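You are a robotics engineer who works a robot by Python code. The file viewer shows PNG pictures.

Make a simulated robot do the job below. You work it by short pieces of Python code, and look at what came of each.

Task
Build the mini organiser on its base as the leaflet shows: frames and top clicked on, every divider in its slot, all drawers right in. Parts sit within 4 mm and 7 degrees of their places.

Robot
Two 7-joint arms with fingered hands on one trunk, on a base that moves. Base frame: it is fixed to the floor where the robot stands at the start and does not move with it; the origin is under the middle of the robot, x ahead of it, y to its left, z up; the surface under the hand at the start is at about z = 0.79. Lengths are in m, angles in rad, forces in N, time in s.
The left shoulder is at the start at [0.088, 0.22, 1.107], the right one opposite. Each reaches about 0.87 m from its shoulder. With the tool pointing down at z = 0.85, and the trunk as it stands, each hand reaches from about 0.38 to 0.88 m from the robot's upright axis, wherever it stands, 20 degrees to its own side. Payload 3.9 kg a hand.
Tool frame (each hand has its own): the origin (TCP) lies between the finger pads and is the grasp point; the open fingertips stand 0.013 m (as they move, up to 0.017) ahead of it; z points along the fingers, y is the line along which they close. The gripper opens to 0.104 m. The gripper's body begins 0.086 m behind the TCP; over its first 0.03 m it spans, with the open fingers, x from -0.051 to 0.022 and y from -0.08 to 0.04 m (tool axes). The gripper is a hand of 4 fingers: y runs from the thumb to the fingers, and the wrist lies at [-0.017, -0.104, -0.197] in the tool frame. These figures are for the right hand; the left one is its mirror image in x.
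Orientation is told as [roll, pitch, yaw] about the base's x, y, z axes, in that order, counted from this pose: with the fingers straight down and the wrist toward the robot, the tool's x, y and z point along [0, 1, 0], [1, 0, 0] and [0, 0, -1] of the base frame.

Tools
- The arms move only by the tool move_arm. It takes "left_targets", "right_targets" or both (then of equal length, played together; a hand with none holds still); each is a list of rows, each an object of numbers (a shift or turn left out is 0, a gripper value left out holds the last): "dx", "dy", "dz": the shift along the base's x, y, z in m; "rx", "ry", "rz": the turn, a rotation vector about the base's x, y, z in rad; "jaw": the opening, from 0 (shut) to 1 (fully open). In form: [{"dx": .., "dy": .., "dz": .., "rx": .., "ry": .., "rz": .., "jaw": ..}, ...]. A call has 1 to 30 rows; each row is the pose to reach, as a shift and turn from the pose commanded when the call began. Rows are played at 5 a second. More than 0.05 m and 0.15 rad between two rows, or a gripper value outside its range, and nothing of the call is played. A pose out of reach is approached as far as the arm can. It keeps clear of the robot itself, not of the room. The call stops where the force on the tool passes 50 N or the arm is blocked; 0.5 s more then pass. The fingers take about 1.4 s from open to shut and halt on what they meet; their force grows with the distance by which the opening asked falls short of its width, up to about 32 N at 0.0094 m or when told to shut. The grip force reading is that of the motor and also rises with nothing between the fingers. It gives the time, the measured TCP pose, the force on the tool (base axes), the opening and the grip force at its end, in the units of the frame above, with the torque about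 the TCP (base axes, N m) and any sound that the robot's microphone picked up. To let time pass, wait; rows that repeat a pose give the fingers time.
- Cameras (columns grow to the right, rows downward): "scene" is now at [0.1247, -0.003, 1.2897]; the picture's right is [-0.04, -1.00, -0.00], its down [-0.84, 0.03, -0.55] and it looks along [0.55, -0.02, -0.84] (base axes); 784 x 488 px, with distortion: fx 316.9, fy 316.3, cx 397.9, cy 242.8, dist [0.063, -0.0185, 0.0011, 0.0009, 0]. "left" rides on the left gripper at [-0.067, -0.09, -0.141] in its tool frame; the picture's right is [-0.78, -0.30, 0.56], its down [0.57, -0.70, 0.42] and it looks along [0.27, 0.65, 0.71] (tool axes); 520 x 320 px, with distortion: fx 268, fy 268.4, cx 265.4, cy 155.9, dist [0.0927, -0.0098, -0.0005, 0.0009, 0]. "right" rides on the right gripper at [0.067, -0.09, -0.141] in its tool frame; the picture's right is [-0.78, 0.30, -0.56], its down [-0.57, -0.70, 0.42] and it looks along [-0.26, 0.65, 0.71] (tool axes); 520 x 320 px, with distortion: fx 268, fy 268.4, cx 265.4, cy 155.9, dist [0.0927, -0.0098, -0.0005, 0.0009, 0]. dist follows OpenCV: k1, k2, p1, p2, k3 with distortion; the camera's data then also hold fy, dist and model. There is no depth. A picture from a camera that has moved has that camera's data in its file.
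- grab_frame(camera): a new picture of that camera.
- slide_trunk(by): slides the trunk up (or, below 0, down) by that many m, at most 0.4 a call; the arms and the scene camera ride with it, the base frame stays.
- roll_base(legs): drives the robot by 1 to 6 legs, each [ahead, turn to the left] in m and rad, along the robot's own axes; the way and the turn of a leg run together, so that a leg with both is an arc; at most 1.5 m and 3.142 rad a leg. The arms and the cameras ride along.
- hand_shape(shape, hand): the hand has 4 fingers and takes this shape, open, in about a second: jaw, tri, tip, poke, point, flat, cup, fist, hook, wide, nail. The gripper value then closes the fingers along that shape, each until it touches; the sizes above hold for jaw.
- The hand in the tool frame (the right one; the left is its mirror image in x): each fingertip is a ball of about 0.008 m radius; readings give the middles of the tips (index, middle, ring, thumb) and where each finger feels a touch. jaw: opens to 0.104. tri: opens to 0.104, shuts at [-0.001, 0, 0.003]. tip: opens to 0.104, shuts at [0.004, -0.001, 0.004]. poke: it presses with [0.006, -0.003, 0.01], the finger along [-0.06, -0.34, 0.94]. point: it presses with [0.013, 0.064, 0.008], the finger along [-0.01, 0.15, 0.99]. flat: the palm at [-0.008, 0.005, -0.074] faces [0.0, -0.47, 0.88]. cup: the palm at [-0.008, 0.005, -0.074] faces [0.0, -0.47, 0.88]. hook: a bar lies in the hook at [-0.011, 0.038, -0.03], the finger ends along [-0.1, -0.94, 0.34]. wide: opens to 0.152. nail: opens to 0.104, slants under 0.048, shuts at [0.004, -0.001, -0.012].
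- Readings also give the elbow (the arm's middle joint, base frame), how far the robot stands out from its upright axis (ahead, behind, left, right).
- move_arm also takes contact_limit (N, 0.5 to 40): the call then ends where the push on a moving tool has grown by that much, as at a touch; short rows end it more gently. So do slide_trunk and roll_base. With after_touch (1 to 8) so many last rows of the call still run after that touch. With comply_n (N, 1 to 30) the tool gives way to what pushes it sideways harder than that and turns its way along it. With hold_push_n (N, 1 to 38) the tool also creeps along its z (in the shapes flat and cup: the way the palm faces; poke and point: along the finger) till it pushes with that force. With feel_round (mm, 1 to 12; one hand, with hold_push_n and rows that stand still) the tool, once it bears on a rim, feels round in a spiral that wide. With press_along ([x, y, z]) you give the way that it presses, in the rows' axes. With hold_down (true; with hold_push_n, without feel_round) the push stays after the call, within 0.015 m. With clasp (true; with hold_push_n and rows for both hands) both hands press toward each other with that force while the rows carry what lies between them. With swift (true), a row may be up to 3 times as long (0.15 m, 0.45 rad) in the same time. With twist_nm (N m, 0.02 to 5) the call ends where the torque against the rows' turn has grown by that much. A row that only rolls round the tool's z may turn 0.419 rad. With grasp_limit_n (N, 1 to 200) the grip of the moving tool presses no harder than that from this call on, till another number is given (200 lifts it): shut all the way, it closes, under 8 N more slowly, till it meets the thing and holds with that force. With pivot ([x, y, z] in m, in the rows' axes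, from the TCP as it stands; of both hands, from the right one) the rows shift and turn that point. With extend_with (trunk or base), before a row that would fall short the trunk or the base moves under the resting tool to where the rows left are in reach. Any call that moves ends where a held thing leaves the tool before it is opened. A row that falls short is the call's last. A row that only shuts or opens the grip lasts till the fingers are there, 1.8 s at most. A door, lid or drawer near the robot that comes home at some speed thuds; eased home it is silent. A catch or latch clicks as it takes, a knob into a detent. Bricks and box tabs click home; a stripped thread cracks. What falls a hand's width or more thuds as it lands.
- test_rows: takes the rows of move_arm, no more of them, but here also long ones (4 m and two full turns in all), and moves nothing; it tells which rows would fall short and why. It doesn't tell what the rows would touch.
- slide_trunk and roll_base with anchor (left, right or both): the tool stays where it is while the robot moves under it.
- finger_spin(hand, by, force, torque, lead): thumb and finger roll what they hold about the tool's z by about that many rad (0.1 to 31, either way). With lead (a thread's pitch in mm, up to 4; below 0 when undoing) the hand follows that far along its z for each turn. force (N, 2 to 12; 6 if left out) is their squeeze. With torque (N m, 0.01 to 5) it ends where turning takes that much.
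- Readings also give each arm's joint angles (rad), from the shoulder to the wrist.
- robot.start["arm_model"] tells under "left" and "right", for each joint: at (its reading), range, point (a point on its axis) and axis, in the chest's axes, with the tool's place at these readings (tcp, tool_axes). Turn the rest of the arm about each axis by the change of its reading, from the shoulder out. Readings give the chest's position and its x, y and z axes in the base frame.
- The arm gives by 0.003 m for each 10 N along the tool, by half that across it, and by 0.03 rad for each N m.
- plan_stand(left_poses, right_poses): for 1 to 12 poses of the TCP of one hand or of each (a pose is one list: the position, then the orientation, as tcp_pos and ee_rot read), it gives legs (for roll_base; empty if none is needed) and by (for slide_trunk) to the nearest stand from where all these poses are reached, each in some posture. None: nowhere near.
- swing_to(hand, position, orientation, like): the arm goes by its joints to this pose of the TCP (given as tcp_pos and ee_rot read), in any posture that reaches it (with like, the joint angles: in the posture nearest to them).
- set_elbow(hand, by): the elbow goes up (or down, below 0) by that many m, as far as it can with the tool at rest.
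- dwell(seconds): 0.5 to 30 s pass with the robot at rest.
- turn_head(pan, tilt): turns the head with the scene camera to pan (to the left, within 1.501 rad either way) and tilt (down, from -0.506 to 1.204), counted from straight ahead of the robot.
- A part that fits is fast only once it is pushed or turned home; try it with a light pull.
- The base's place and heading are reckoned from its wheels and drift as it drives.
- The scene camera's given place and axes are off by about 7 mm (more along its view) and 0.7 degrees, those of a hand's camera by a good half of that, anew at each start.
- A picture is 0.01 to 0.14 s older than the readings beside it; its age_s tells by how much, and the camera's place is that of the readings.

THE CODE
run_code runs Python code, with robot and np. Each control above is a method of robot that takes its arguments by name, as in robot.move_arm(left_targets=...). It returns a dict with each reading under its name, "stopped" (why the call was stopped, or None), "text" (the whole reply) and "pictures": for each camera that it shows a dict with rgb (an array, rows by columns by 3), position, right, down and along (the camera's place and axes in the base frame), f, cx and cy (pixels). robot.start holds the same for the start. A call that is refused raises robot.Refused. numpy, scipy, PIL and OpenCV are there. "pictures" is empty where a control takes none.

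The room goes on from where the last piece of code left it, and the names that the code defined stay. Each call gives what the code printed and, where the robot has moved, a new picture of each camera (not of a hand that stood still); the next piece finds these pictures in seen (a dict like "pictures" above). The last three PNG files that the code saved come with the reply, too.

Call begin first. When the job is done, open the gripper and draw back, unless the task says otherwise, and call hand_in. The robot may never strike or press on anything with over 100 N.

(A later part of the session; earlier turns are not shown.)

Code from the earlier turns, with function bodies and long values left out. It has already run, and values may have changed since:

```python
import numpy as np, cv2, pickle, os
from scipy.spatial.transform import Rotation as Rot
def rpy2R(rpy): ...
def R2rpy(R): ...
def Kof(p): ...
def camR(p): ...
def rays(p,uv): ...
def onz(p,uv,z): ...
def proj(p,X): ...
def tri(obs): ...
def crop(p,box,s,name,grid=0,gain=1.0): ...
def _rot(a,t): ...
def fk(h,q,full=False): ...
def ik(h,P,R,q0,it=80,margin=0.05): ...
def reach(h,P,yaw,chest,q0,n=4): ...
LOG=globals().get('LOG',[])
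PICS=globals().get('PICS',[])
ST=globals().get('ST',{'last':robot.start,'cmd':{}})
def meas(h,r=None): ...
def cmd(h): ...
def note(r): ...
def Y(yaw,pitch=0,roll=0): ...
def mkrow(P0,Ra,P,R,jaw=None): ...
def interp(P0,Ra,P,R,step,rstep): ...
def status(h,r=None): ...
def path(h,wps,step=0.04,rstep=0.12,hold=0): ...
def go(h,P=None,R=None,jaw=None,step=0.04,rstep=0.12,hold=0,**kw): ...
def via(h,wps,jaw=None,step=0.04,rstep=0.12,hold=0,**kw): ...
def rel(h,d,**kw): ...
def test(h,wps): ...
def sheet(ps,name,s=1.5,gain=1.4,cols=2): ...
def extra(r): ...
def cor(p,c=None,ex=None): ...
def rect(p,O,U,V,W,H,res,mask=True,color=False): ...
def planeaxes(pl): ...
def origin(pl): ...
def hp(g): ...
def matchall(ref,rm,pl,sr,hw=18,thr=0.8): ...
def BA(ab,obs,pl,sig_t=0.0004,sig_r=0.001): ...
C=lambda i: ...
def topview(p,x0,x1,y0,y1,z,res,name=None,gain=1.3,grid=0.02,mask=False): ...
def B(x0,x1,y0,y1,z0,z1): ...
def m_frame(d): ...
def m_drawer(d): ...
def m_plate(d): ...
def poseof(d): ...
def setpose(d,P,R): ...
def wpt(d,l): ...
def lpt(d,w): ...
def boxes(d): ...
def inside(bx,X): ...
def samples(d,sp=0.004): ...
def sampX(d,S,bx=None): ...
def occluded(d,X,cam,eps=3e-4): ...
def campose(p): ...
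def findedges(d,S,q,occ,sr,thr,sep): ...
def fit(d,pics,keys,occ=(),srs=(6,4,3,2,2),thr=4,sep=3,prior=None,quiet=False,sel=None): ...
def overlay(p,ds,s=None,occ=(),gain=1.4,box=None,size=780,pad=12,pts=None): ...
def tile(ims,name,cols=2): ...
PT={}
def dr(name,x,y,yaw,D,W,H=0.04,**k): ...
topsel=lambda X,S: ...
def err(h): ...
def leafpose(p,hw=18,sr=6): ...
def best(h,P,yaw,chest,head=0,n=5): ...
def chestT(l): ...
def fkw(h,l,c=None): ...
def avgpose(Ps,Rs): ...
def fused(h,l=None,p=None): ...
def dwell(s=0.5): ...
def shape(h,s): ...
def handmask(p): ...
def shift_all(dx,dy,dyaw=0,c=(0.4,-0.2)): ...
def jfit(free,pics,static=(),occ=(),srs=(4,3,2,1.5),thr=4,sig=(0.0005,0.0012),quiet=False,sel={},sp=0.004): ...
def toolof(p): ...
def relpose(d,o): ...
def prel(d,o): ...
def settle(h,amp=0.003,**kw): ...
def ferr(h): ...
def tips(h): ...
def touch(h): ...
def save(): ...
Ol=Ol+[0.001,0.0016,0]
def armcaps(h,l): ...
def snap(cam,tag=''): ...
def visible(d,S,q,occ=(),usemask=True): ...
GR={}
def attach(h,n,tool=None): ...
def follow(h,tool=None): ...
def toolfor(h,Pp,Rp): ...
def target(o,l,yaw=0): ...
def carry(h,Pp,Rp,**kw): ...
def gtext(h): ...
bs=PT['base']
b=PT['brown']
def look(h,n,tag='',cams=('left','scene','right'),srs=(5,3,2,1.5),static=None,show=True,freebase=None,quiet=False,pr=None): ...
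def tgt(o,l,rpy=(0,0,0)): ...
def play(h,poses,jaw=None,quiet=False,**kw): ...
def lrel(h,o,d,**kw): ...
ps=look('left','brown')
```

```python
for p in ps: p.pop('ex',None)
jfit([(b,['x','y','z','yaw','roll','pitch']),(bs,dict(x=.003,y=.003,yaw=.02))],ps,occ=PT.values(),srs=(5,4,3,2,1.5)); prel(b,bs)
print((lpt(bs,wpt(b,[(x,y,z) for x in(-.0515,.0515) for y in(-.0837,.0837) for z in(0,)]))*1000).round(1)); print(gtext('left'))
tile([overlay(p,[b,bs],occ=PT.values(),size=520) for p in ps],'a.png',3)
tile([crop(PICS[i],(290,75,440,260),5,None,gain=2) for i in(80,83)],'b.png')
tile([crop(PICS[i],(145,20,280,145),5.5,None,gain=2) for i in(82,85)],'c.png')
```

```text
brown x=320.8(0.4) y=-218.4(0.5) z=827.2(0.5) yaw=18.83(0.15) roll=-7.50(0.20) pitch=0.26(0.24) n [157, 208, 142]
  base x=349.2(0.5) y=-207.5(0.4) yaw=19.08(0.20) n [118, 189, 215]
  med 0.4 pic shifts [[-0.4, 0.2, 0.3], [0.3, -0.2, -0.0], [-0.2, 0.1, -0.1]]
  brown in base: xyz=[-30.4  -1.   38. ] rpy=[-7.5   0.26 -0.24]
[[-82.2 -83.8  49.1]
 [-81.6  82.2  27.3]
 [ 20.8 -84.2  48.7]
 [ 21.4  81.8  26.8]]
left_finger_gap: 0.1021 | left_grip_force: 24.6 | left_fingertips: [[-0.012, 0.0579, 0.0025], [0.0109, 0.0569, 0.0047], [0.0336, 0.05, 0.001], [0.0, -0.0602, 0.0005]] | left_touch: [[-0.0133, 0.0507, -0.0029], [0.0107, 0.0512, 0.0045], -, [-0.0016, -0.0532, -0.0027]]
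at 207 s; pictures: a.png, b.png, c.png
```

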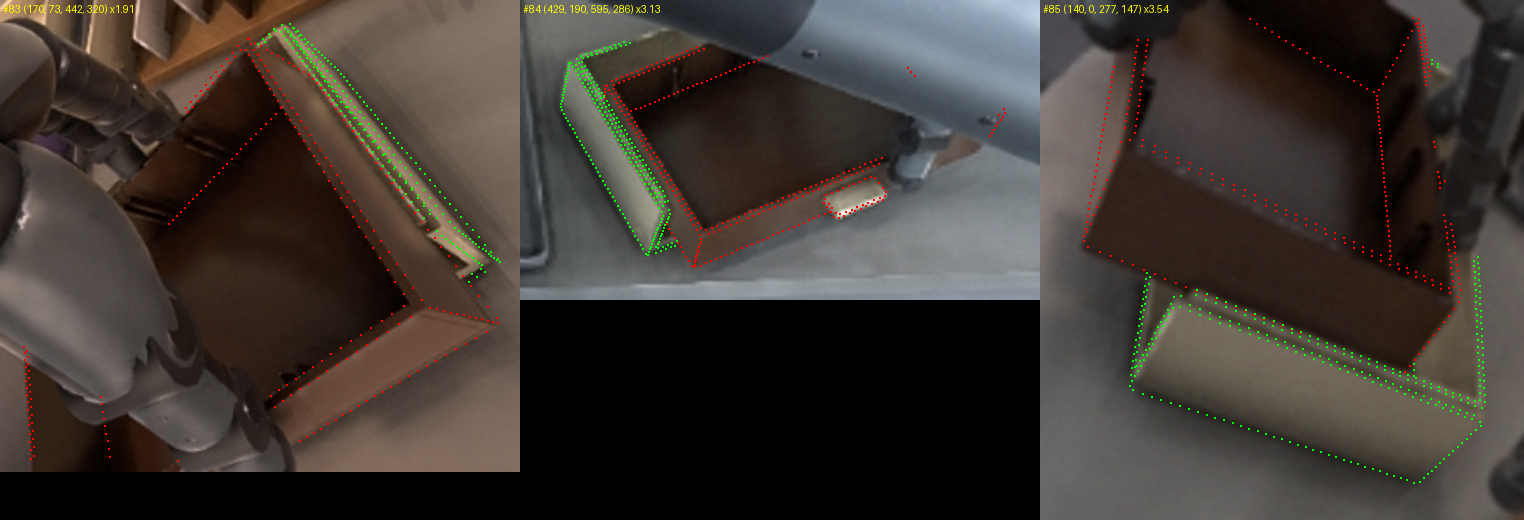

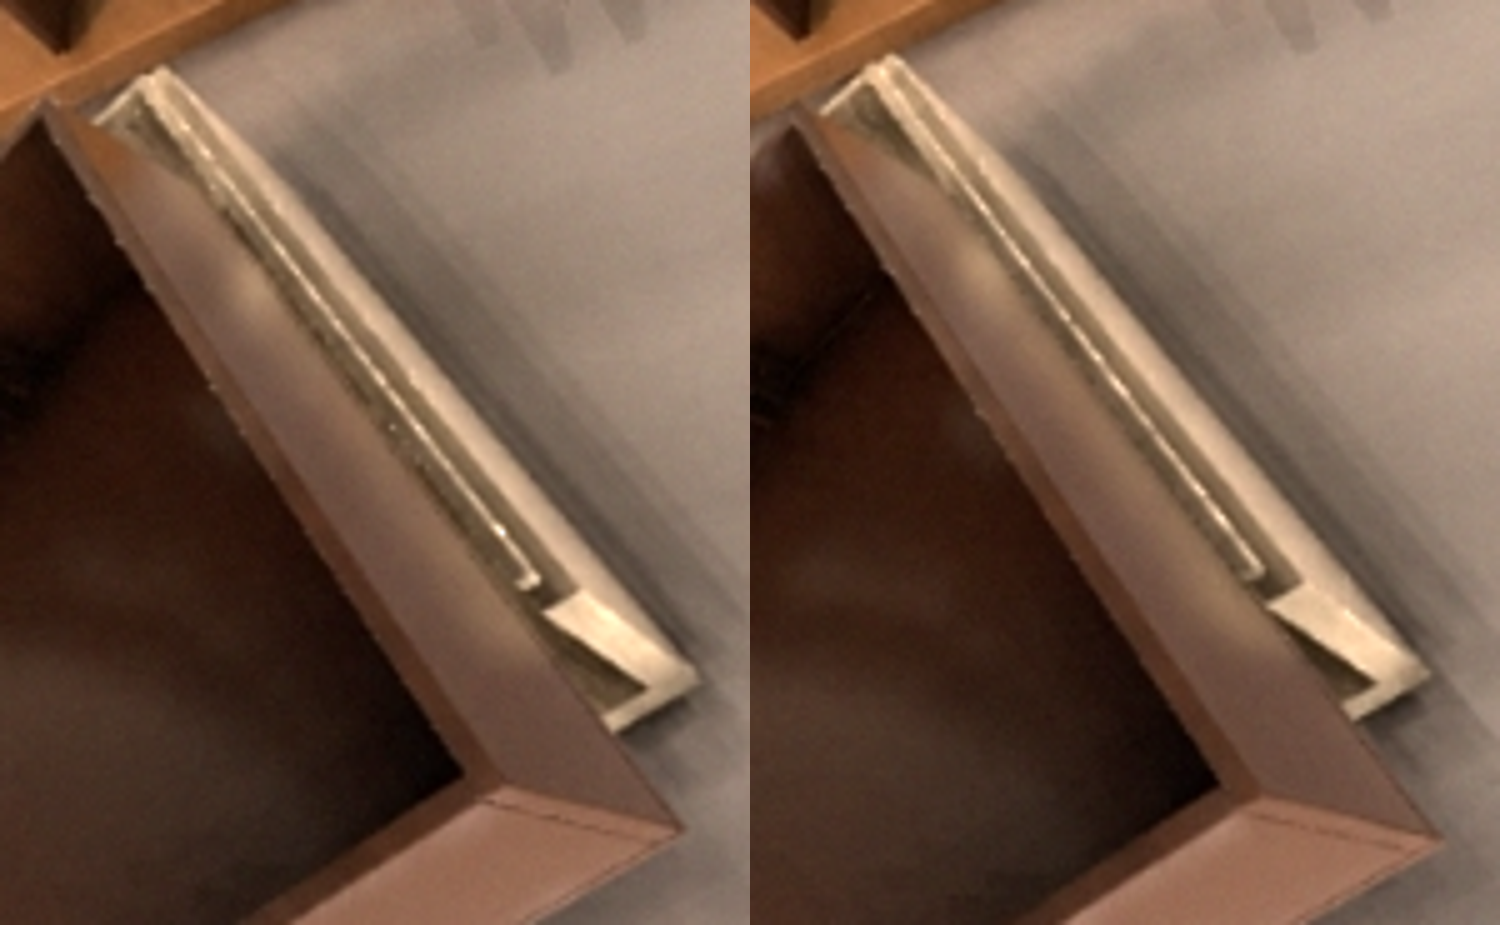

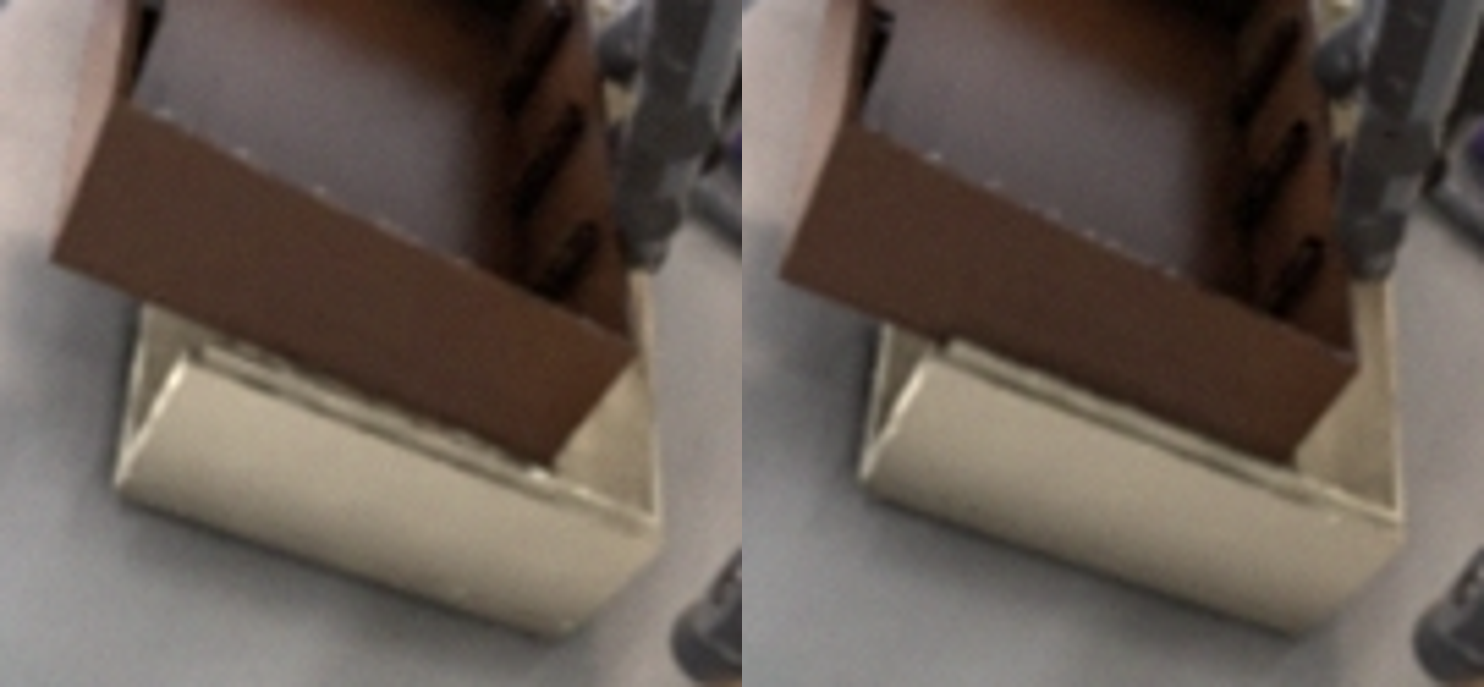

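```python
print(test('left',[toolfor('left',*tgt(bs,(-0.030,-0.002,0.049),(-2,0,0)))]))
print(test('left',[toolfor('left',*tgt(bs,(-0.030,-0.002,0.049),(-2,0,0))),toolfor('left',*tgt(bs,(-0.030,-0.002,0.005),(0,0,0)))]))
print(test('left',[toolfor('left',*tgt(bs,(-0.030,-0.002,0.015),(-7,0,0))),toolfor('left',*tgt(bs,(-0.030,-0.002,0.005),(0,0,0)))]))
print(ST['last']['left_joint angles'],ST['last']['left_elbow'],ST['last']['chest position'])
```

```text
left hand would fall short: row 1 (row 1: the arm would meet the robot's body; short by 0.009 m and 0.087 rad; no clear posture reaches the last pose from here; it does with the tool turned by [-0.087, 0.244, 0.07] rad about the base axes; with extend_with the robot looks for a place from which the rows are in reach)
left fingertips at the last pose, as now bent (base frame): [[0.387, -0.229, 0.87], [0.379, -0.208, 0.873], [0.365, -0.19, 0.883], [0.272, -0.257, 0.871]]
left hand would fall short: row 1, 2 (row 1: the arm would meet the robot's body; short by 0.009 m and 0.087 rad; no clear posture reaches the last pose from here; it does with the tool turned by [-0.122, -0.227, -0.052] rad about the base axes; with extend_with the robot looks for a place from which the rows are in reach)
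left fingertips at the last pose, as now bent (base frame): [[0.387, -0.23, 0.824], [0.379, -0.209, 0.829], [0.365, -0.192, 0.839], [0.272, -0.259, 0.827]]
left hand would fall short: row 2 (row 2: the arm would meet the robot's body; short by 0.013 m and 0.122 rad; no clear posture reaches the last pose from here; it does with the tool turned by [-0.122, -0.227, -0.052] rad about the base axes; with extend_with the robot looks for a place from which the rows are in reach)
left fingertips at the last pose, as now bent (base frame): [[0.387, -0.23, 0.824], [0.379, -0.209, 0.829], [0.365, -0.192, 0.839], [0.272, -0.259, 0.827]]
[1.845, -0.106, -1.545, 1.379, 1.286, -1.724, 2.122] [0.2255, 0.0595, 1.1365] [-0.1098, -0.0001, 1.0874]
at 207 s; pictures: scene
```

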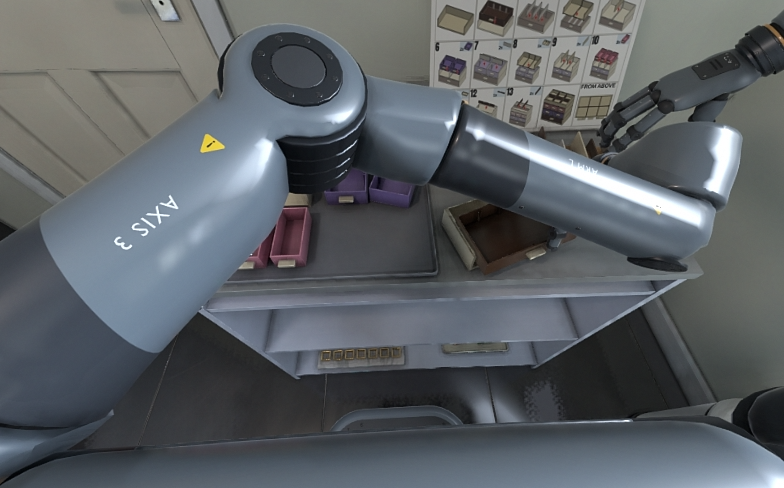

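```python
attach('left','brown',toolof(ps[0]))
lrel('left',bs,(0,-0.001,0.035),step=0.005,hold=1); ps=look('left','brown',show=False); print(gtext('left'))
T1=toolfor('left',np.array([0.345,0.029,0.865]),np.eye(3)); T2=toolfor('left',np.array([0.345,0.029,0.7925]),np.eye(3))
print(test('left',[T1,T2]))
```

```text
left t=209 P=[ 0.3271 -0.2376  0.8993] rpy=[ 8.7 -0.9 19.3] err=[-1.5  0.1  0. ] rerr=[0. 0. 0.] F=[0.0, 0.1, -2.5] T=[-0.07, 0.0, -0.01] gap=0.1011 grip=25.1
  brown x=319.3(0.3) y=-219.7(0.3) z=861.0(0.4) yaw=18.95(0.14) roll=-5.34(0.20) pitch=0.82(0.25) n [160, 232, 130]
  med 0.34 pic shifts [[0.8, -0.8, -0.4], [0.3, -0.2, -0.0], [-0.3, 0.4, 0.0]]
  brown in base: xyz=[-32.2  -1.8  71.8] rpy=[-5.34  0.82 -0.13]
left_finger_gap: 0.1011 | left_grip_force: 25.1 | left_fingertips: [[-0.012, 0.0579, 0.0025], [0.0109, 0.0569, 0.0047], [0.0336, 0.05, 0.001], [0.0, -0.0602, 0.0005]] | left_touch: [[-0.0133, 0.0512, -0.0011], [0.0114, 0.051, 0.0047], -, [-0.0012, -0.0523, -0.0014]]
every row is in reach
left fingertips at the last pose, as now bent (base frame): [[0.404, -0.005, 0.826], [0.402, 0.018, 0.829], [0.395, 0.04, 0.838], [0.285, 0.007, 0.827]]
at 209 s; pictures: scene, left
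```

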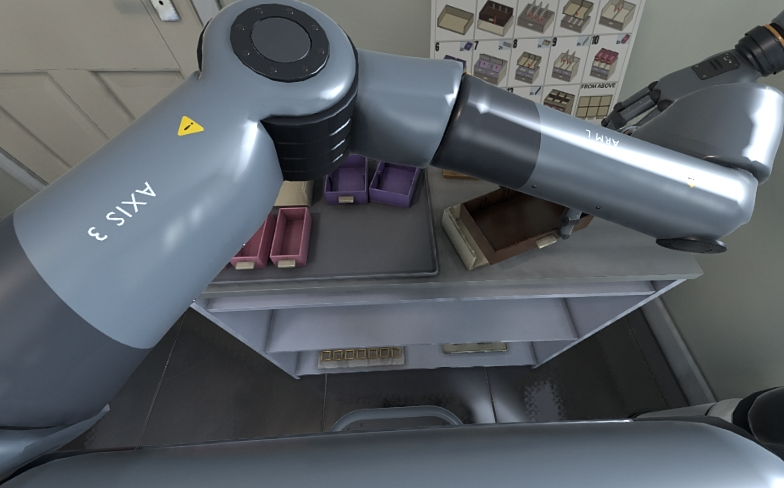

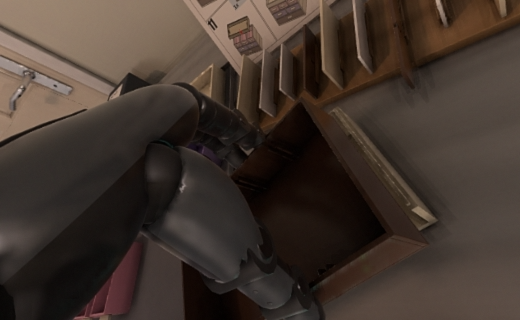

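```python
T1=toolfor('left',np.array([0.340,0.029,0.853]),np.eye(3)); T2=toolfor('left',np.array([0.340,0.029,0.800]),np.eye(3)); T3=toolfor('left',np.array([0.340,0.029,0.7915]),np.eye(3))
poses=path('left',[T1],step=0.025,rstep=0.08); poses+=interp(*T1,*T2,0.015,0.1); poses+=interp(*T2,*T3,0.003,0.1)
play('left',poses+[poses[-1]]); print(gtext('left'))
ps=look('left','brown'); print(b['z'])
```

```text
left t=213 P=[0.3422 0.0055 0.8306] rpy=[13.9 -2.2  0.2] err=[1.2 0.6 2.5] rerr=[ 0.1 -0.5  0.2] F=[-0.3, -0.4, 2.4] T=[-0.05, -0.06, -0.02] gap=0.1018 grip=25.0
left_finger_gap: 0.1018 | left_grip_force: 25.0 | left_fingertips: [[-0.012, 0.0579, 0.0025], [0.011, 0.0558, 0.005], [0.0336, 0.05, 0.001], [0.0008, -0.0596, 0.0021]] | left_touch: [[-0.0123, 0.0506, -0.0022], [0.0107, 0.0506, 0.0052], -, [-0.0002, -0.0536, -0.0031]]
  brown x=341.7(0.6) y=31.1(0.4) z=793.1(0.6) yaw=-0.38(0.21) roll=0.37(0.24) pitch=-1.28(0.37) n [158, 30, 57]
  med 0.49 pic shifts [[-0.0, -0.1, -0.1], [0.4, 0.2, -0.1], [-0.6, 0.2, -0.1]]
  brown in base: xyz=[ 70.9 227.9   3.9] rpy=[  0.37  -1.28 -19.46]
0.7930968911817805
at 213 s; pictures: scene, left, a.png
```

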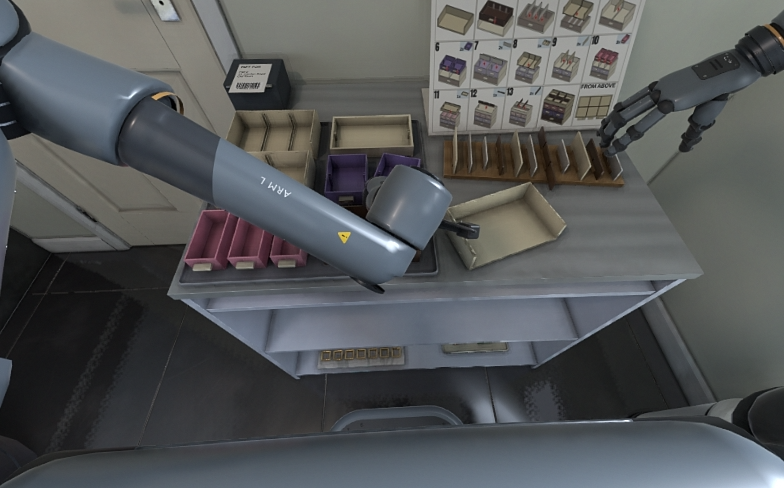

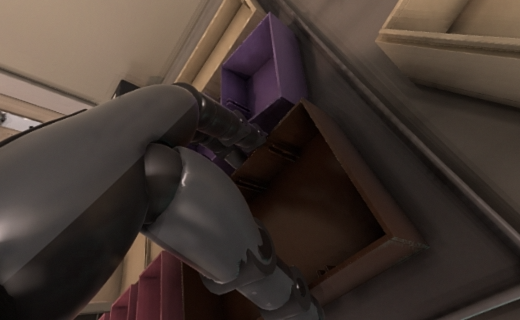

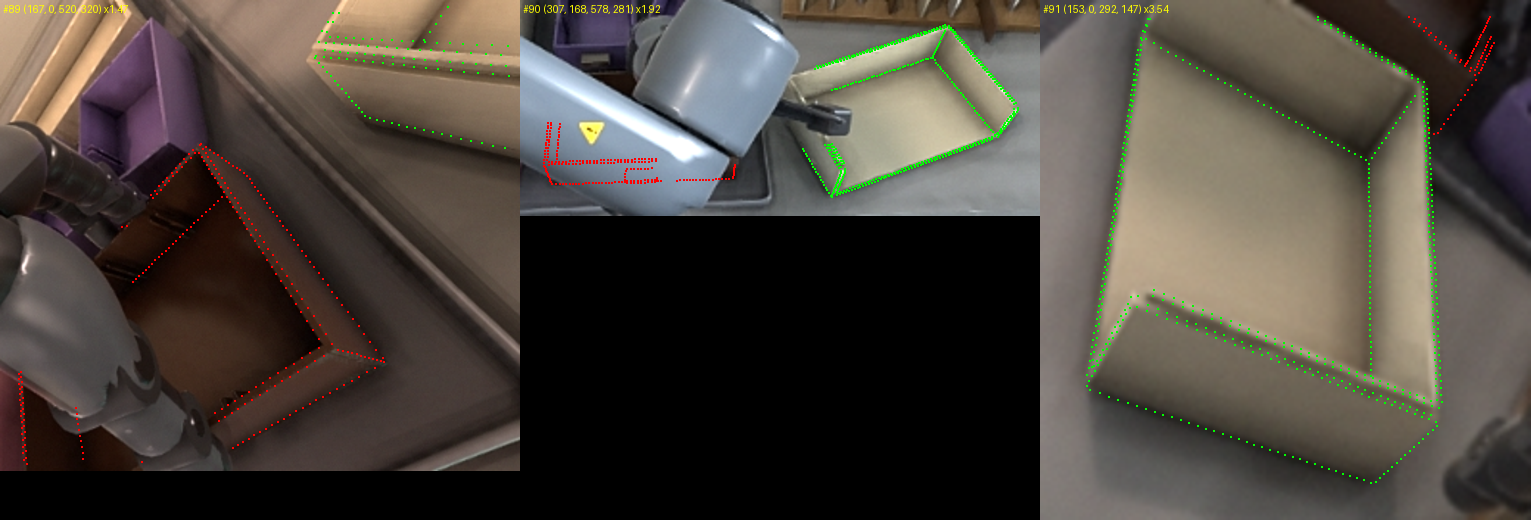

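```python
rel('left',(0,0,0),jaw=0.79,hold=2); GR.pop('left',None)
rel('left',(0,0,0.06),step=0.015)
go('left',(0.40,0.15,0.98),Y(-50),hold=1); dwell()
ps=[snap(c,'brown back') for c in('left','scene','right')]
b.update(z=0.7925,roll=0,pitch=0)
jfit([(b,['x','y','yaw']),(bs,['x','y','yaw'])],ps,static=[PT['purA'],PT['pink1']],occ=PT.values())
print(onz(C(10),[(245,281),(5,452)],0)); print(onz(C(10),[(200,170),(2,240)],0.79))
need=[('left',(0.339,0.028,0.826),0),('left',(0.339,0.028,0.92),0),('left',(0.325,-0.216,0.83),19),('left',(0.325,-0.216,0.97),19),('left',(0.398,-0.19,0.95),19),('left',(0.664,0.242,0.83),0),('left',(0.39,0.17,0.83),0),('left',(0.39,0.17,0.95),0),('left',(0.39,0.31,0.83),0),('left',(0.33,-0.25,0.88),-161),('left',(0.33,-0.2,0.88),-71),
('right',(0.339,0.028,0.826),0),('right',(0.325,-0.216,0.83),19),('right',(0.335,-0.17,0.88),19),('right',(0.348,-0.208,0.96),19),('right',(0.543,-0.149,0.83),83),('right',(0.503,-0.467,0.83),83),('right',(0.348,-0.208,0.83),109),('right',(0.348,-0.208,0.98),109),('right',(0.471,-0.019,0.83),163)]
for ch,hd in [((-0.11,-0.12,1.09),0),((-0.13,-0.12,1.09),0),((-0.15,-0.12,1.09),0),((-0.13,-0.12,1.02),0),((-0.13,-0.17,1.09),0.1),((-0.11,-0.2,1.09),0.2)]:
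    s=''.join(best(h,P,y,ch,hd) for h,P,y in need); print(ch,hd,s[:11],s[11:])
```

```text
left t=215 P=[0.3404 0.0065 0.8304] rpy=[14.1 -1.9  0.2] err=[-0.6  1.6  2.3] rerr=[ 0.2 -0.2  0.1] F=[0.6, 0.1, 0.0] T=[0.01, 0.03, 0.01] gap=0.1186 grip=0.1
left t=216 P=[0.3387 0.0051 0.889 ] rpy=[14.1 -1.9  0.2] err=[-2.3  0.2  0.9] rerr=[ 0.2 -0.2  0.1] F=[0.5, 0.1, -0.2] T=[-0.02, -0.04, -0.01] gap=0.1231 grip=0.1
left t=218 P=[0.3994 0.1509 0.9817] rpy=[  0.   -0.3 -49.8] err=[-0.6  0.9  1.7] rerr=[-0.3 -0.2  0.2] F=[-0.9, -0.2, -0.8] T=[0.02, 0.02, -0.02] gap=0.1231 grip=0.0
  brown x=340.5(0.2) y=31.0(0.2) yaw=-0.12(0.14) n [337, 416, 75]
  base x=349.4(0.3) y=-205.2(0.3) yaw=19.04(0.15) n [236, 481, 419]
  med 0.42 pic shifts [[0.0, 0.3, -0.4], [-0.3, -0.0, -0.0], [-0.0, -0.1, -0.1]]
[[ 0.0521  1.5679  0.    ]
 [-0.8347  1.1837  0.    ]]
[[ 0.0803  1.2904  0.79  ]
 [-0.3795  1.1439  0.79  ]]
(-0.11, -0.12, 1.09) 0 b-AAAAbbAAA AbccAAAA-
(-0.13, -0.12, 1.09) 0 bcAAAAAbAAA AbbcAAAA-
(-0.15, -0.12, 1.09) 0 bcAAA-AAAAA AbbbAAAA-
(-0.13, -0.12, 1.02) 0 ccAAAAbbAAA AccbAAAA-
(-0.13, -0.17, 1.09) 0.1 bcAAA-AAAAA AbbcAAAA-
(-0.11, -0.2, 1.09) 0.2 bcAAA-AAAAA Acb-AAAA-
at 219 s; pictures: scene, left
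```

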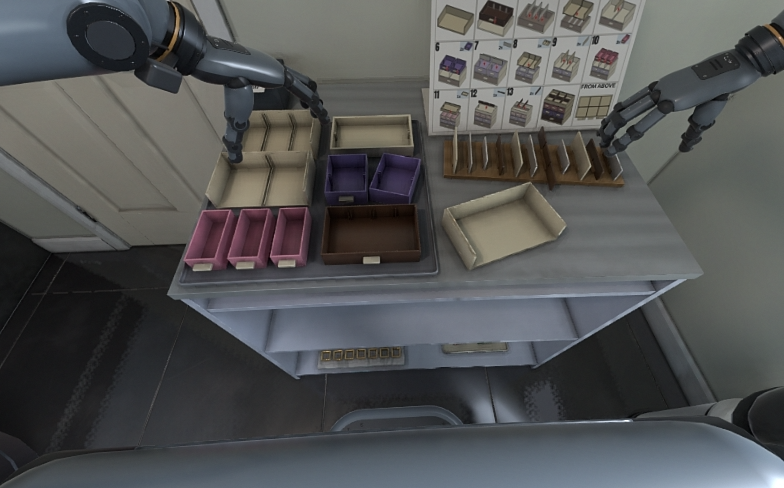

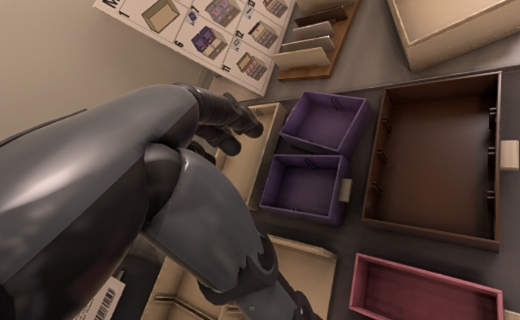

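```python
go('right',(0.40,-0.38,1.02),Y(60)); go('left',(0.40,0.12,1.02),Y(-50))
r=note(robot.roll_base(legs=[[0,1.2],[-0.13,0],[0,-1.2],[0.022,0]])); ST['cmd']={}; print(r['stopped'],r['robot x, y, heading'],r['chest position'],r['chest axes'])
dwell()
for h in('left','right'): ST['cmd'][h]=fused(h)
def reloc(cams=('scene','left','right'),sr=25):
    A=[];Bw=[]
    for cam in cams:
        p=snap(cam,'reloc')
        try:
            q,ex,n=leafpose(p,sr=sr)
        except Exception as e: print(cam,'fail'); continue
        if n<12: print(cam,'few',n); continue
        q0=cor(p); Xc=np.array([0.68,-0.25,0.88]); Rr=camR(q)@camR(q0).T
        sh=q['position']+Rr@(Xc-q0['position'])-Xc; rv=Rot.from_matrix(Rr).as_rotvec(); print(cam,n,(sh*1000).round(2),(rv*1000).round(2)); A.append(np.r_[sh,rv])
    return np.array(A)
A=reloc()
```

```text
right t=221 P=[ 0.4008 -0.3804  1.0207] rpy=[ 0.1  0.3 60.2] err=[ 0.8 -0.4  0.7] rerr=[-0.2  0.2  0.2] F=[0.6, -0.1, -0.6] T=[0.01, 0.02, -0.01] gap=0.1039 grip=0.0
left t=222 P=[0.401  0.1208 1.0202] rpy=[  0.1  -0.1 -49.9] err=[1.  0.8 0.2] rerr=[-0.  -0.1  0.1] F=[0.2, -0.5, -0.1] T=[0.01, 0.0, 0.01] gap=0.1231 grip=0.0
None [-0.1321, -0.1213, 0.008] [-0.1326, -0.1198, 1.0874] [[1.0, 0.0074, 0.0007], [-0.0074, 1.0, 0.0001], [-0.0007, -0.0001, 1.0]]
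scene 105 [-0.78 -0.96 -0.3 ] [ 0.49 -0.31 -0.24]
left 66 [-0.37 -1.22 -0.08] [-1.91 -0.8  -2.25]
right 32 [ 0.88 -0.8   0.1 ] [ 1.25 -1.92 -3.31]
at 231 s; pictures: scene, right, left
```

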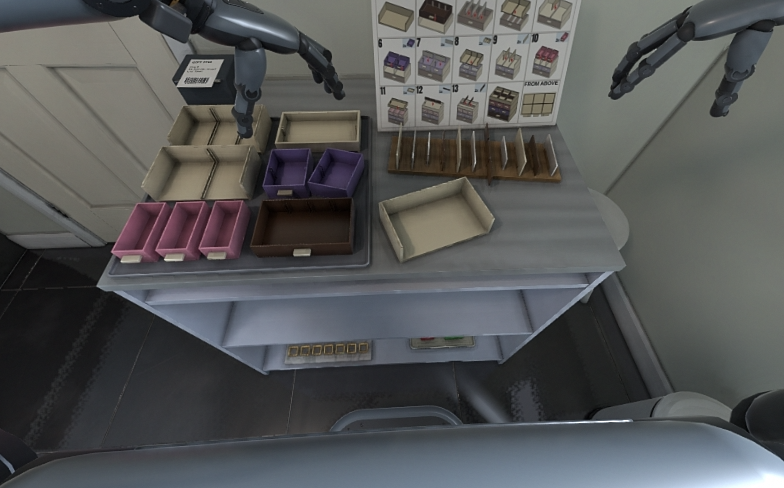

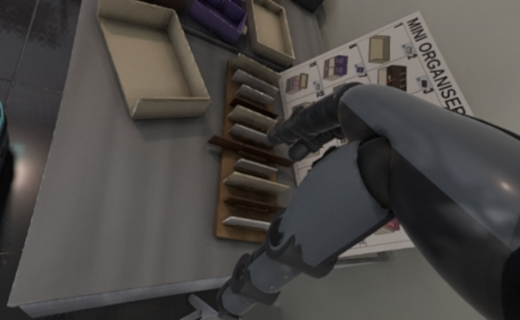

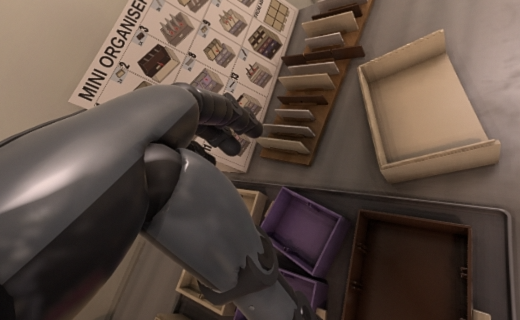

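```python
shift_all(0.0003,0.0009); Ol=Ol+[0.0003,0.0009,0]
go('right',(0.42,-0.52,1.02),Y(80))
shape('left','tri'); rel('left',(0,0,0),jaw=0.1,quiet=True)
views=[((0.40,0.10,0.88),Y(-60)),((0.385,0.075,0.87),Y(0)),((0.39,-0.02,0.88),Y(-90)),((0.41,-0.13,0.88),Y(-71)),((0.39,-0.13,0.87),Y(-20)),((0.385,-0.165,0.87),Y(19)),((0.40,-0.23,0.87),Y(-50)),((0.35,-0.23,0.87),Y(-100))]
print(test('left',views)); cl=[]
for P,R in views:
    go('left',P,R,hold=1,quiet=True); dwell(); cl.append(snap('left','close'))
sheet(cl[:4],'a.png'); sheet(cl[4:],'b.png'); save()
```

```text
right t=232 P=[ 0.4222 -0.5203  1.0224] rpy=[ 0.1 -0.3 80.3] err=[ 2.2 -0.3  2.4] rerr=[0.3 0.  0.3] F=[-0.4, 0.6, -0.8] T=[0.01, 0.02, -0.03] gap=0.1039 grip=0.1
every row is in reach
left fingertips at the last pose, as now bent (base frame): [[0.341, -0.239, 0.867], [0.36, -0.243, 0.867], [0.381, -0.228, 0.925], [0.352, -0.221, 0.869]]
at 256 s; pictures: scene, right, left, a.png, b.png
```

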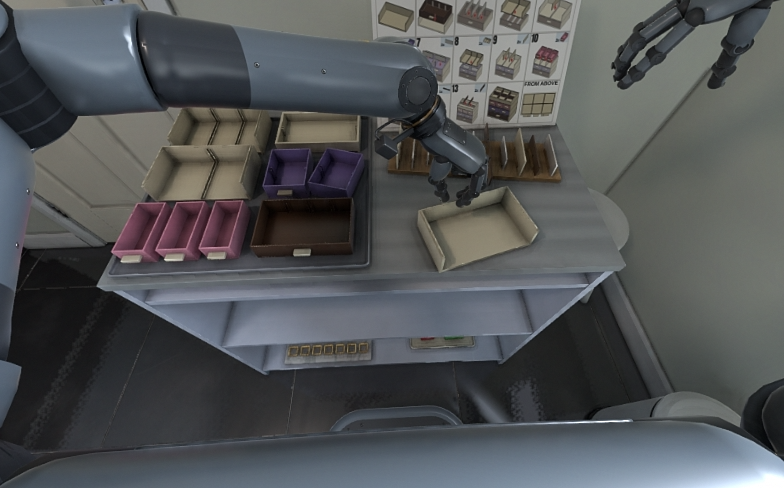

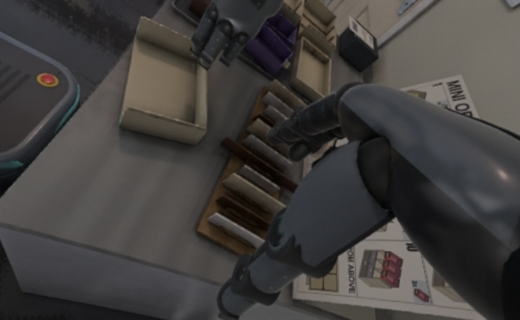

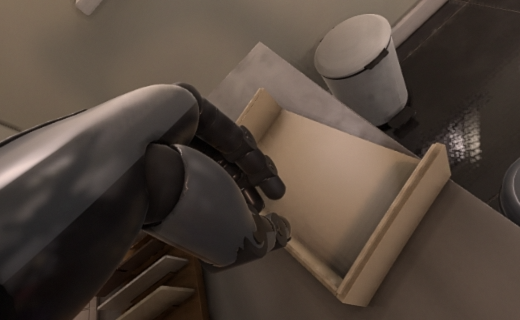

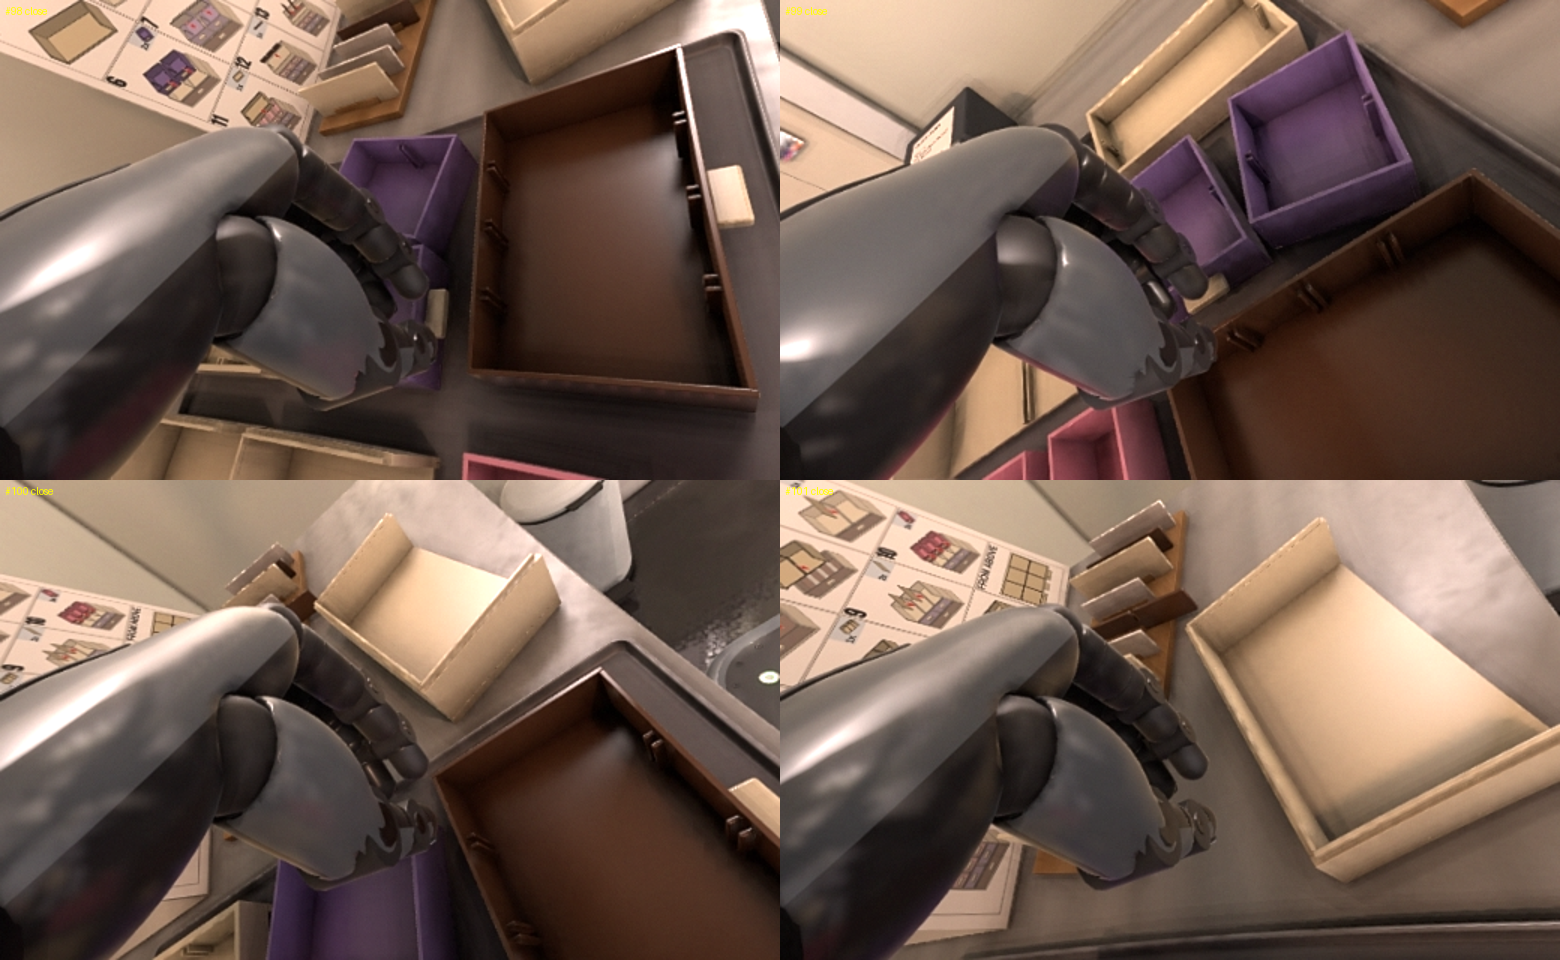

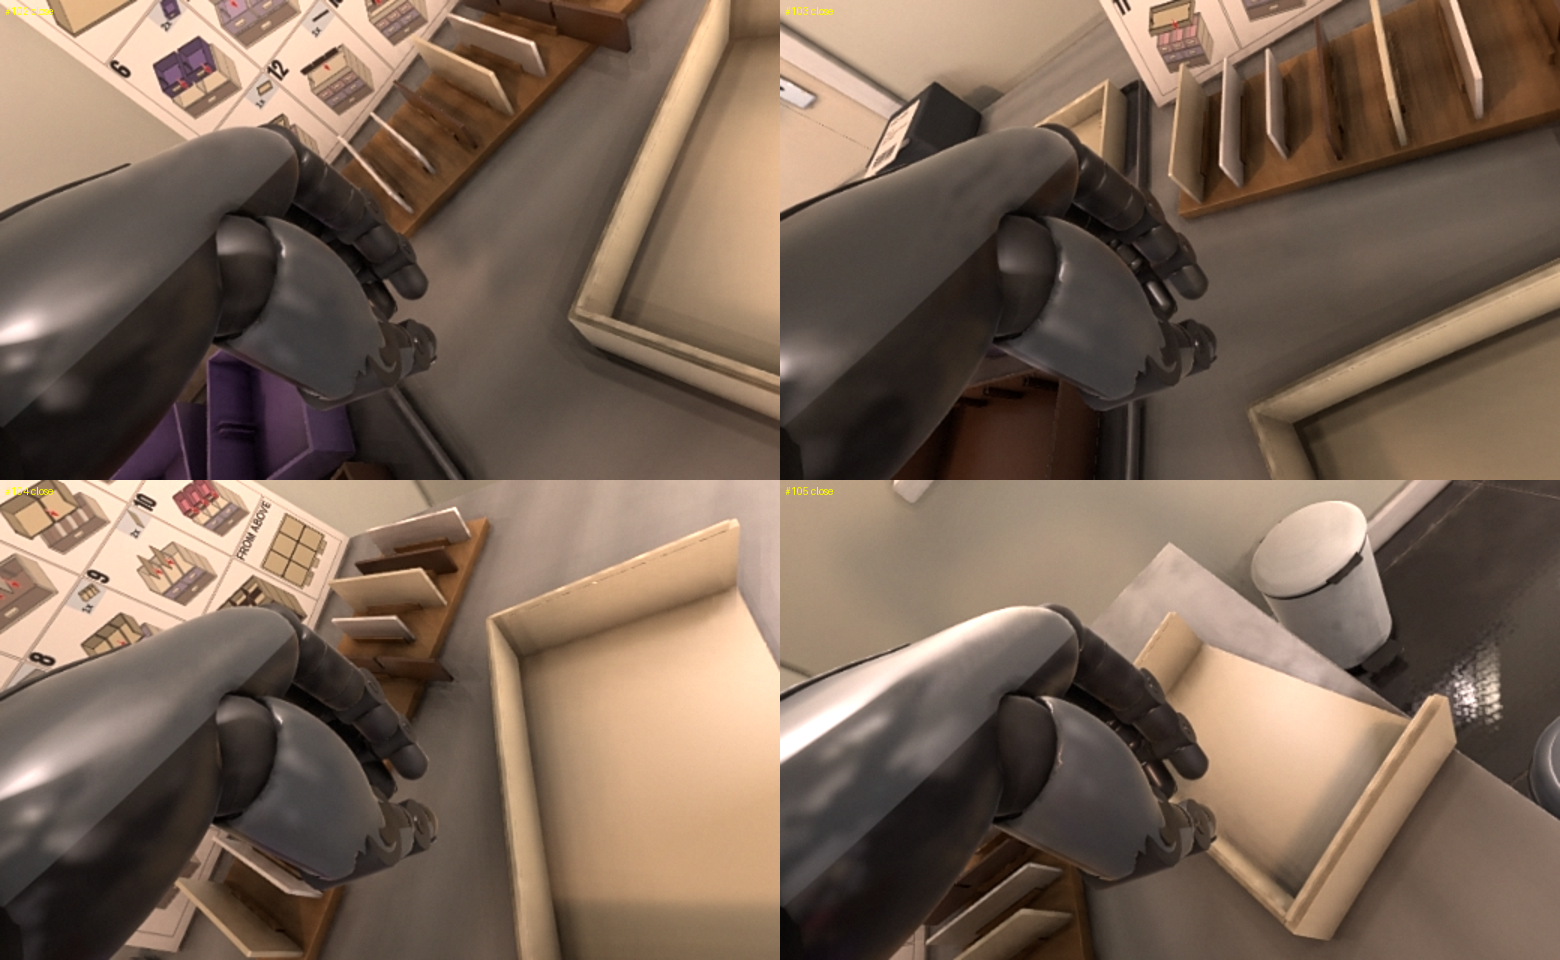

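```python
tile([overlay(PICS[i],[bs,b],box=(0,0,520,320),s=1.5) for i in(96,98,100,101)],'a.png')
for l in LOG[-20:]:
    print(l['clock'],l['stopped'],l['left_tcp_pos'],l['left_ee_rot'],l['left_ft_force'],l['left_joint angles'],l['left_elbow'],l['chest position'][2],extra(l))
```

```text
230.6 None [0.382, 0.0042, 1.0192] [0.002, -0.001, -0.867] [-0.2, -1.2, 0.1] [1.894, 1.538, -1.585, 2.231, 1.876, -0.84, 0.194] [0.0698, 0.3387, 1.2285] 1.0874 
231.6 None [0.3822, 0.0047, 1.0185] [0.002, -0.001, -0.867] [-0.5, -0.1, -0.1] [1.894, 1.538, -1.585, 2.231, 1.874, -0.84, 0.194] [0.0698, 0.3387, 1.2285] 1.0864 
232.5 None [0.3831, 0.0051, 1.0199] [0.002, -0.001, -0.867] [-0.7, -0.6, -0.2] [1.894, 1.538, -1.585, 2.231, 1.876, -0.84, 0.194] [0.0698, 0.3387, 1.2285] 1.0864 
234.8 None [0.3831, 0.0051, 1.02] [0.002, -0.001, -0.867] [0.4, 0.8, 1.4] [1.894, 1.538, -1.585, 2.231, 1.876, -0.84, 0.194] [0.0698, 0.3387, 1.2285] 1.0864 
236.4 None [0.3996, 0.1014, 0.8811] [-0.002, -0.002, -1.046] [-0.2, 0.0, 0.2] [1.592, 1.588, -1.676, 2.084, 2.04, -0.677, -0.464] [0.0665, 0.3536, 1.1846] 1.087 
236.9 None [0.3998, 0.1016, 0.8815] [-0.002, -0.002, -1.046] [0.3, -0.1, 0.1] [1.593, 1.59, -1.676, 2.084, 2.039, -0.679, -0.463] [0.0665, 0.3536, 1.1846] 1.087 
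239.2 None [0.3845, 0.0761, 0.8691] [0.0, -0.003, 0.003] [-0.6, 0.1, 0.6] [1.506, 1.55, -1.761, 2.416, 0.766, -0.977, 1.508] [0.0737, 0.3586, 1.1724] 1.0881 
239.7 None [0.3846, 0.076, 0.8691] [0.0, -0.002, 0.0] [0.3, -1.3, 0.0] [1.506, 1.55, -1.763, 2.414, 0.768, -0.977, 1.506] [0.0737, 0.3586, 1.1724] 1.0881 
243.1 None [0.3892, -0.0198, 0.8825] [-0.004, -0.004, -1.571] [0.2, -0.3, -0.2] [1.573, 1.243, -1.531, 1.923, 2.232, -0.864, -0.831] [0.1515, 0.3057, 1.1718] 1.0869 
243.6 None [0.3892, -0.0197, 0.8825] [-0.004, -0.004, -1.569] [0.8, 0.9, -0.3] [1.573, 1.243, -1.532, 1.925, 2.231, -0.862, -0.829] [0.1515, 0.3057, 1.1718] 1.0869 
244.8 None [0.4091, -0.1279, 0.8794] [0.001, 0.001, -1.241] [0.7, 0.4, 0.2] [1.778, 0.991, -1.751, 1.95, 1.848, -0.543, -0.065] [0.1969, 0.24, 1.1987] 1.087 
245.3 None [0.4092, -0.1282, 0.8794] [0.003, 0.001, -1.241] [0.2, -0.3, -0.8] [1.778, 0.991, -1.751, 1.95, 1.847, -0.543, -0.065] [0.1943, 0.2397, 1.2003] 1.0869 
247.2 None [0.3919, -0.1315, 0.8704] [-0.004, 0.001, -0.351] [0.2, -0.1, 0.5] [1.796, 0.956, -1.869, 2.19, 0.876, -0.894, 1.593] [0.1985, 0.2346, 1.2023] 1.0868 
247.9 None [0.3921, -0.1315, 0.8703] [-0.004, 0.001, -0.353] [0.9, -0.2, -0.1] [1.798, 0.955, -1.869, 2.189, 0.876, -0.894, 1.59] [0.1961, 0.2315, 1.1997] 1.0868 
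249.7 None [0.3844, -0.1648, 0.8699] [0.0, 0.001, 0.331] [-0.2, -0.7, 1.0] [1.838, 0.628, -1.765, 2.039, 1.131, -1.403, 2.203] [0.2299, 0.1426, 1.1949] 1.087 
250.2 None [0.3844, -0.1649, 0.8697] [0.0, 0.001, 0.331] [0.2, 0.0, -0.2] [1.838, 0.63, -1.766, 2.039, 1.131, -1.403, 2.201] [0.2299, 0.1426, 1.1949] 1.087 
252.9 None [0.4008, -0.23, 0.8703] [0.006, -0.003, -0.874] [0.2, 0.1, 0.3] [1.84, 0.707, -1.843, 1.918, 1.141, -0.567, 1.031] [0.226, 0.163, 1.2018] 1.0876 
253.4 None [0.4008, -0.2301, 0.8703] [0.005, -0.005, -0.871] [0.6, 0.3, 0.3] [1.84, 0.707, -1.843, 1.92, 1.14, -0.567, 1.035] [0.226, 0.163, 1.2018] 1.0876 
255.5 None [0.3499, -0.2302, 0.8709] [-0.003, -0.003, -1.747] [-0.1, -0.6, 0.2] [1.641, 0.702, -1.503, 1.777, 2.04, -0.771, -0.545] [0.2348, 0.1739, 1.1529] 1.0872 
256.0 None [0.3499, -0.2302, 0.8707] [-0.004, -0.001, -1.745] [0.0, -0.2, 0.1] [1.641, 0.7, -1.503, 1.777, 2.04, -0.771, -0.541] [0.2348, 0.1739, 1.1529] 1.0872
at 256 s; pictures: a.png
```

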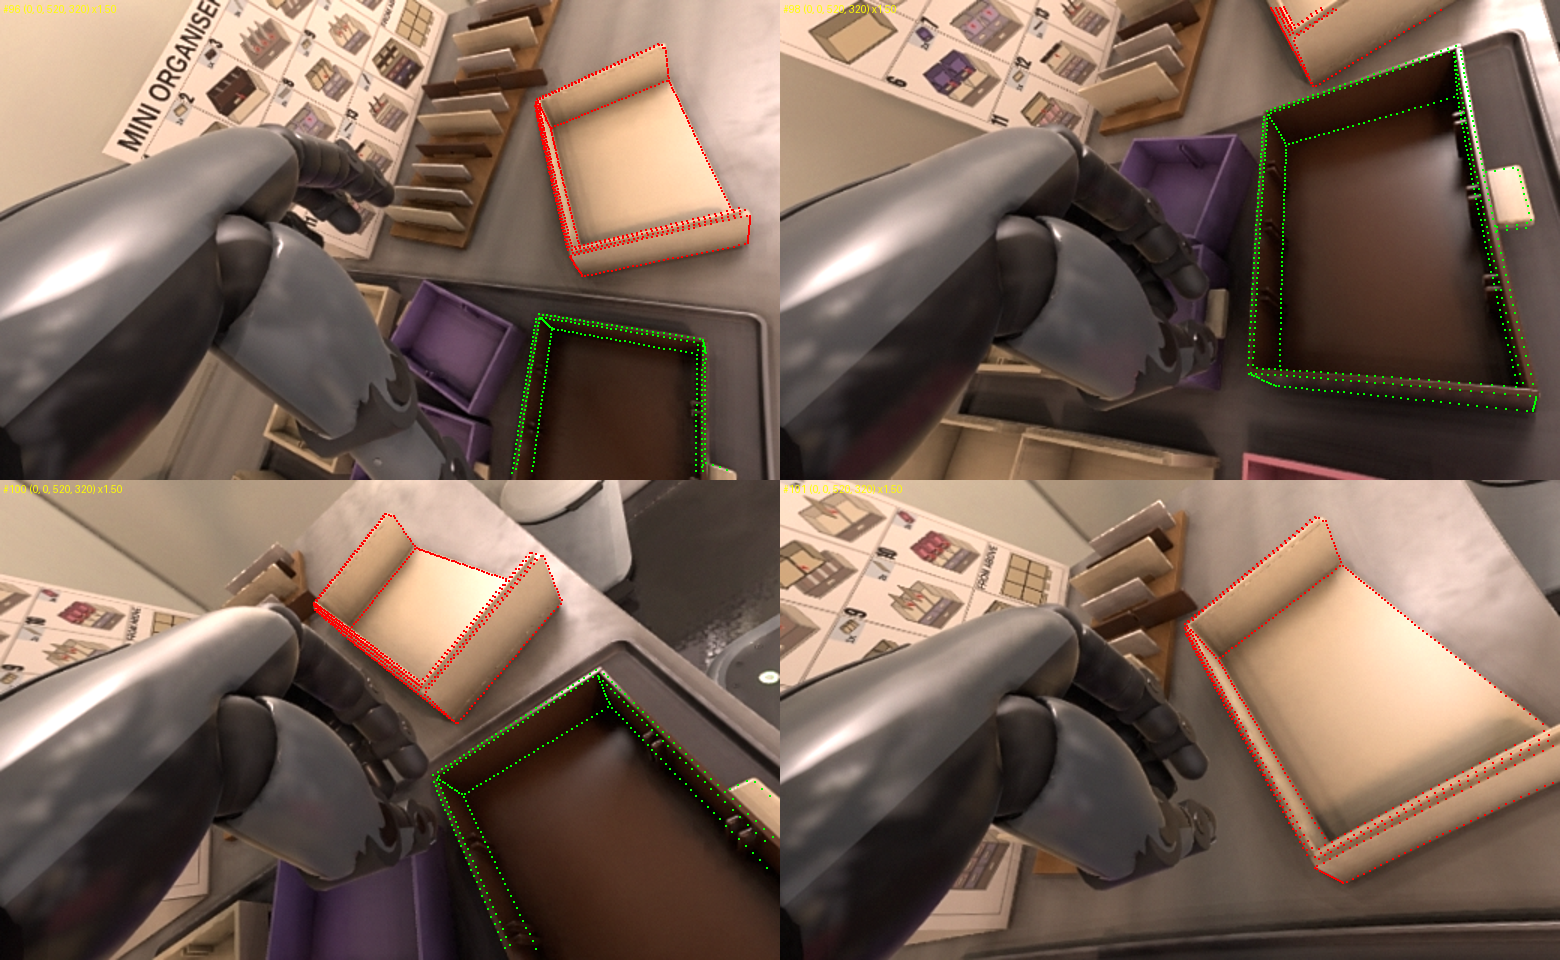

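```python
old=dict(bs)
rel('left',(0,0,0.10),step=0.02); go('left',(0.38,-0.10,0.99),Y(-80),rstep=0.06,hold=1); dwell()
ps=[snap(c,'after shift') for c in('left','scene','right')]
q=cor(ps[1]); print(onz(q,[(441,271),(537,233)],0.79))
Fl=onz(q,[(441,271)],0.79)[0]; bs['x'],bs['y']=(Fl-poseof(bs)[1]@np.array([-0.055,0.09,0]))[:2]
jfit([(bs,dict(x=.02,y=.02,yaw=.2))],ps+[PICS[i] for i in(102,103,104,105)],occ=PT.values(),srs=(12,8,6,4,3,2))
print('moved',(bs['x']-old['x'])*1000,(bs['y']-old['y'])*1000,np.degrees(bs['yaw']-old['yaw']))
overlay(ps[1],list(PT.values()),size=1500).save('a.png')
```

```text
left t=257 P=[ 0.3507 -0.2315  0.9723] rpy=[  -0.2   -0.1 -100. ] err=[ 0.7 -1.5  2.3] rerr=[-0.   0.2  0. ] F=[-0.3, -0.2, -0.6] T=[0.07, -0.02, -0.05] gap=0.0104 grip=0.0
left t=259 P=[ 0.3788 -0.0999  0.9894] rpy=[ -0.1  -0.2 -80.2] err=[-1.2  0.1 -0.6] rerr=[-0.2  0.1 -0.2] F=[-0.8, -0.6, 0.8] T=[0.03, -0.01, 0.03] gap=0.0104 grip=0.0
[[ 0.2486 -0.2093  0.79  ]
 [ 0.3219 -0.3973  0.79  ]]
  base x=324.6(0.2) y=-275.7(0.3) yaw=16.74(0.06) n [452, 482, 516, 243, 140, 265, 275]
  med 0.39 pic shifts [[-0.2, 0.0, -0.0], [-0.1, 0.2, -0.1], [0.1, -0.0, -0.1], [0.4, 0.3, -0.2], [0.2, 0.7, -0.4], [-1.1, -0.2, -0.1], [-0.3, 0.3, 0.3]]
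moved -25.049542600328767 -71.42094832488007 -2.3013666026616764
at 260 s; pictures: scene, left, a.png
```

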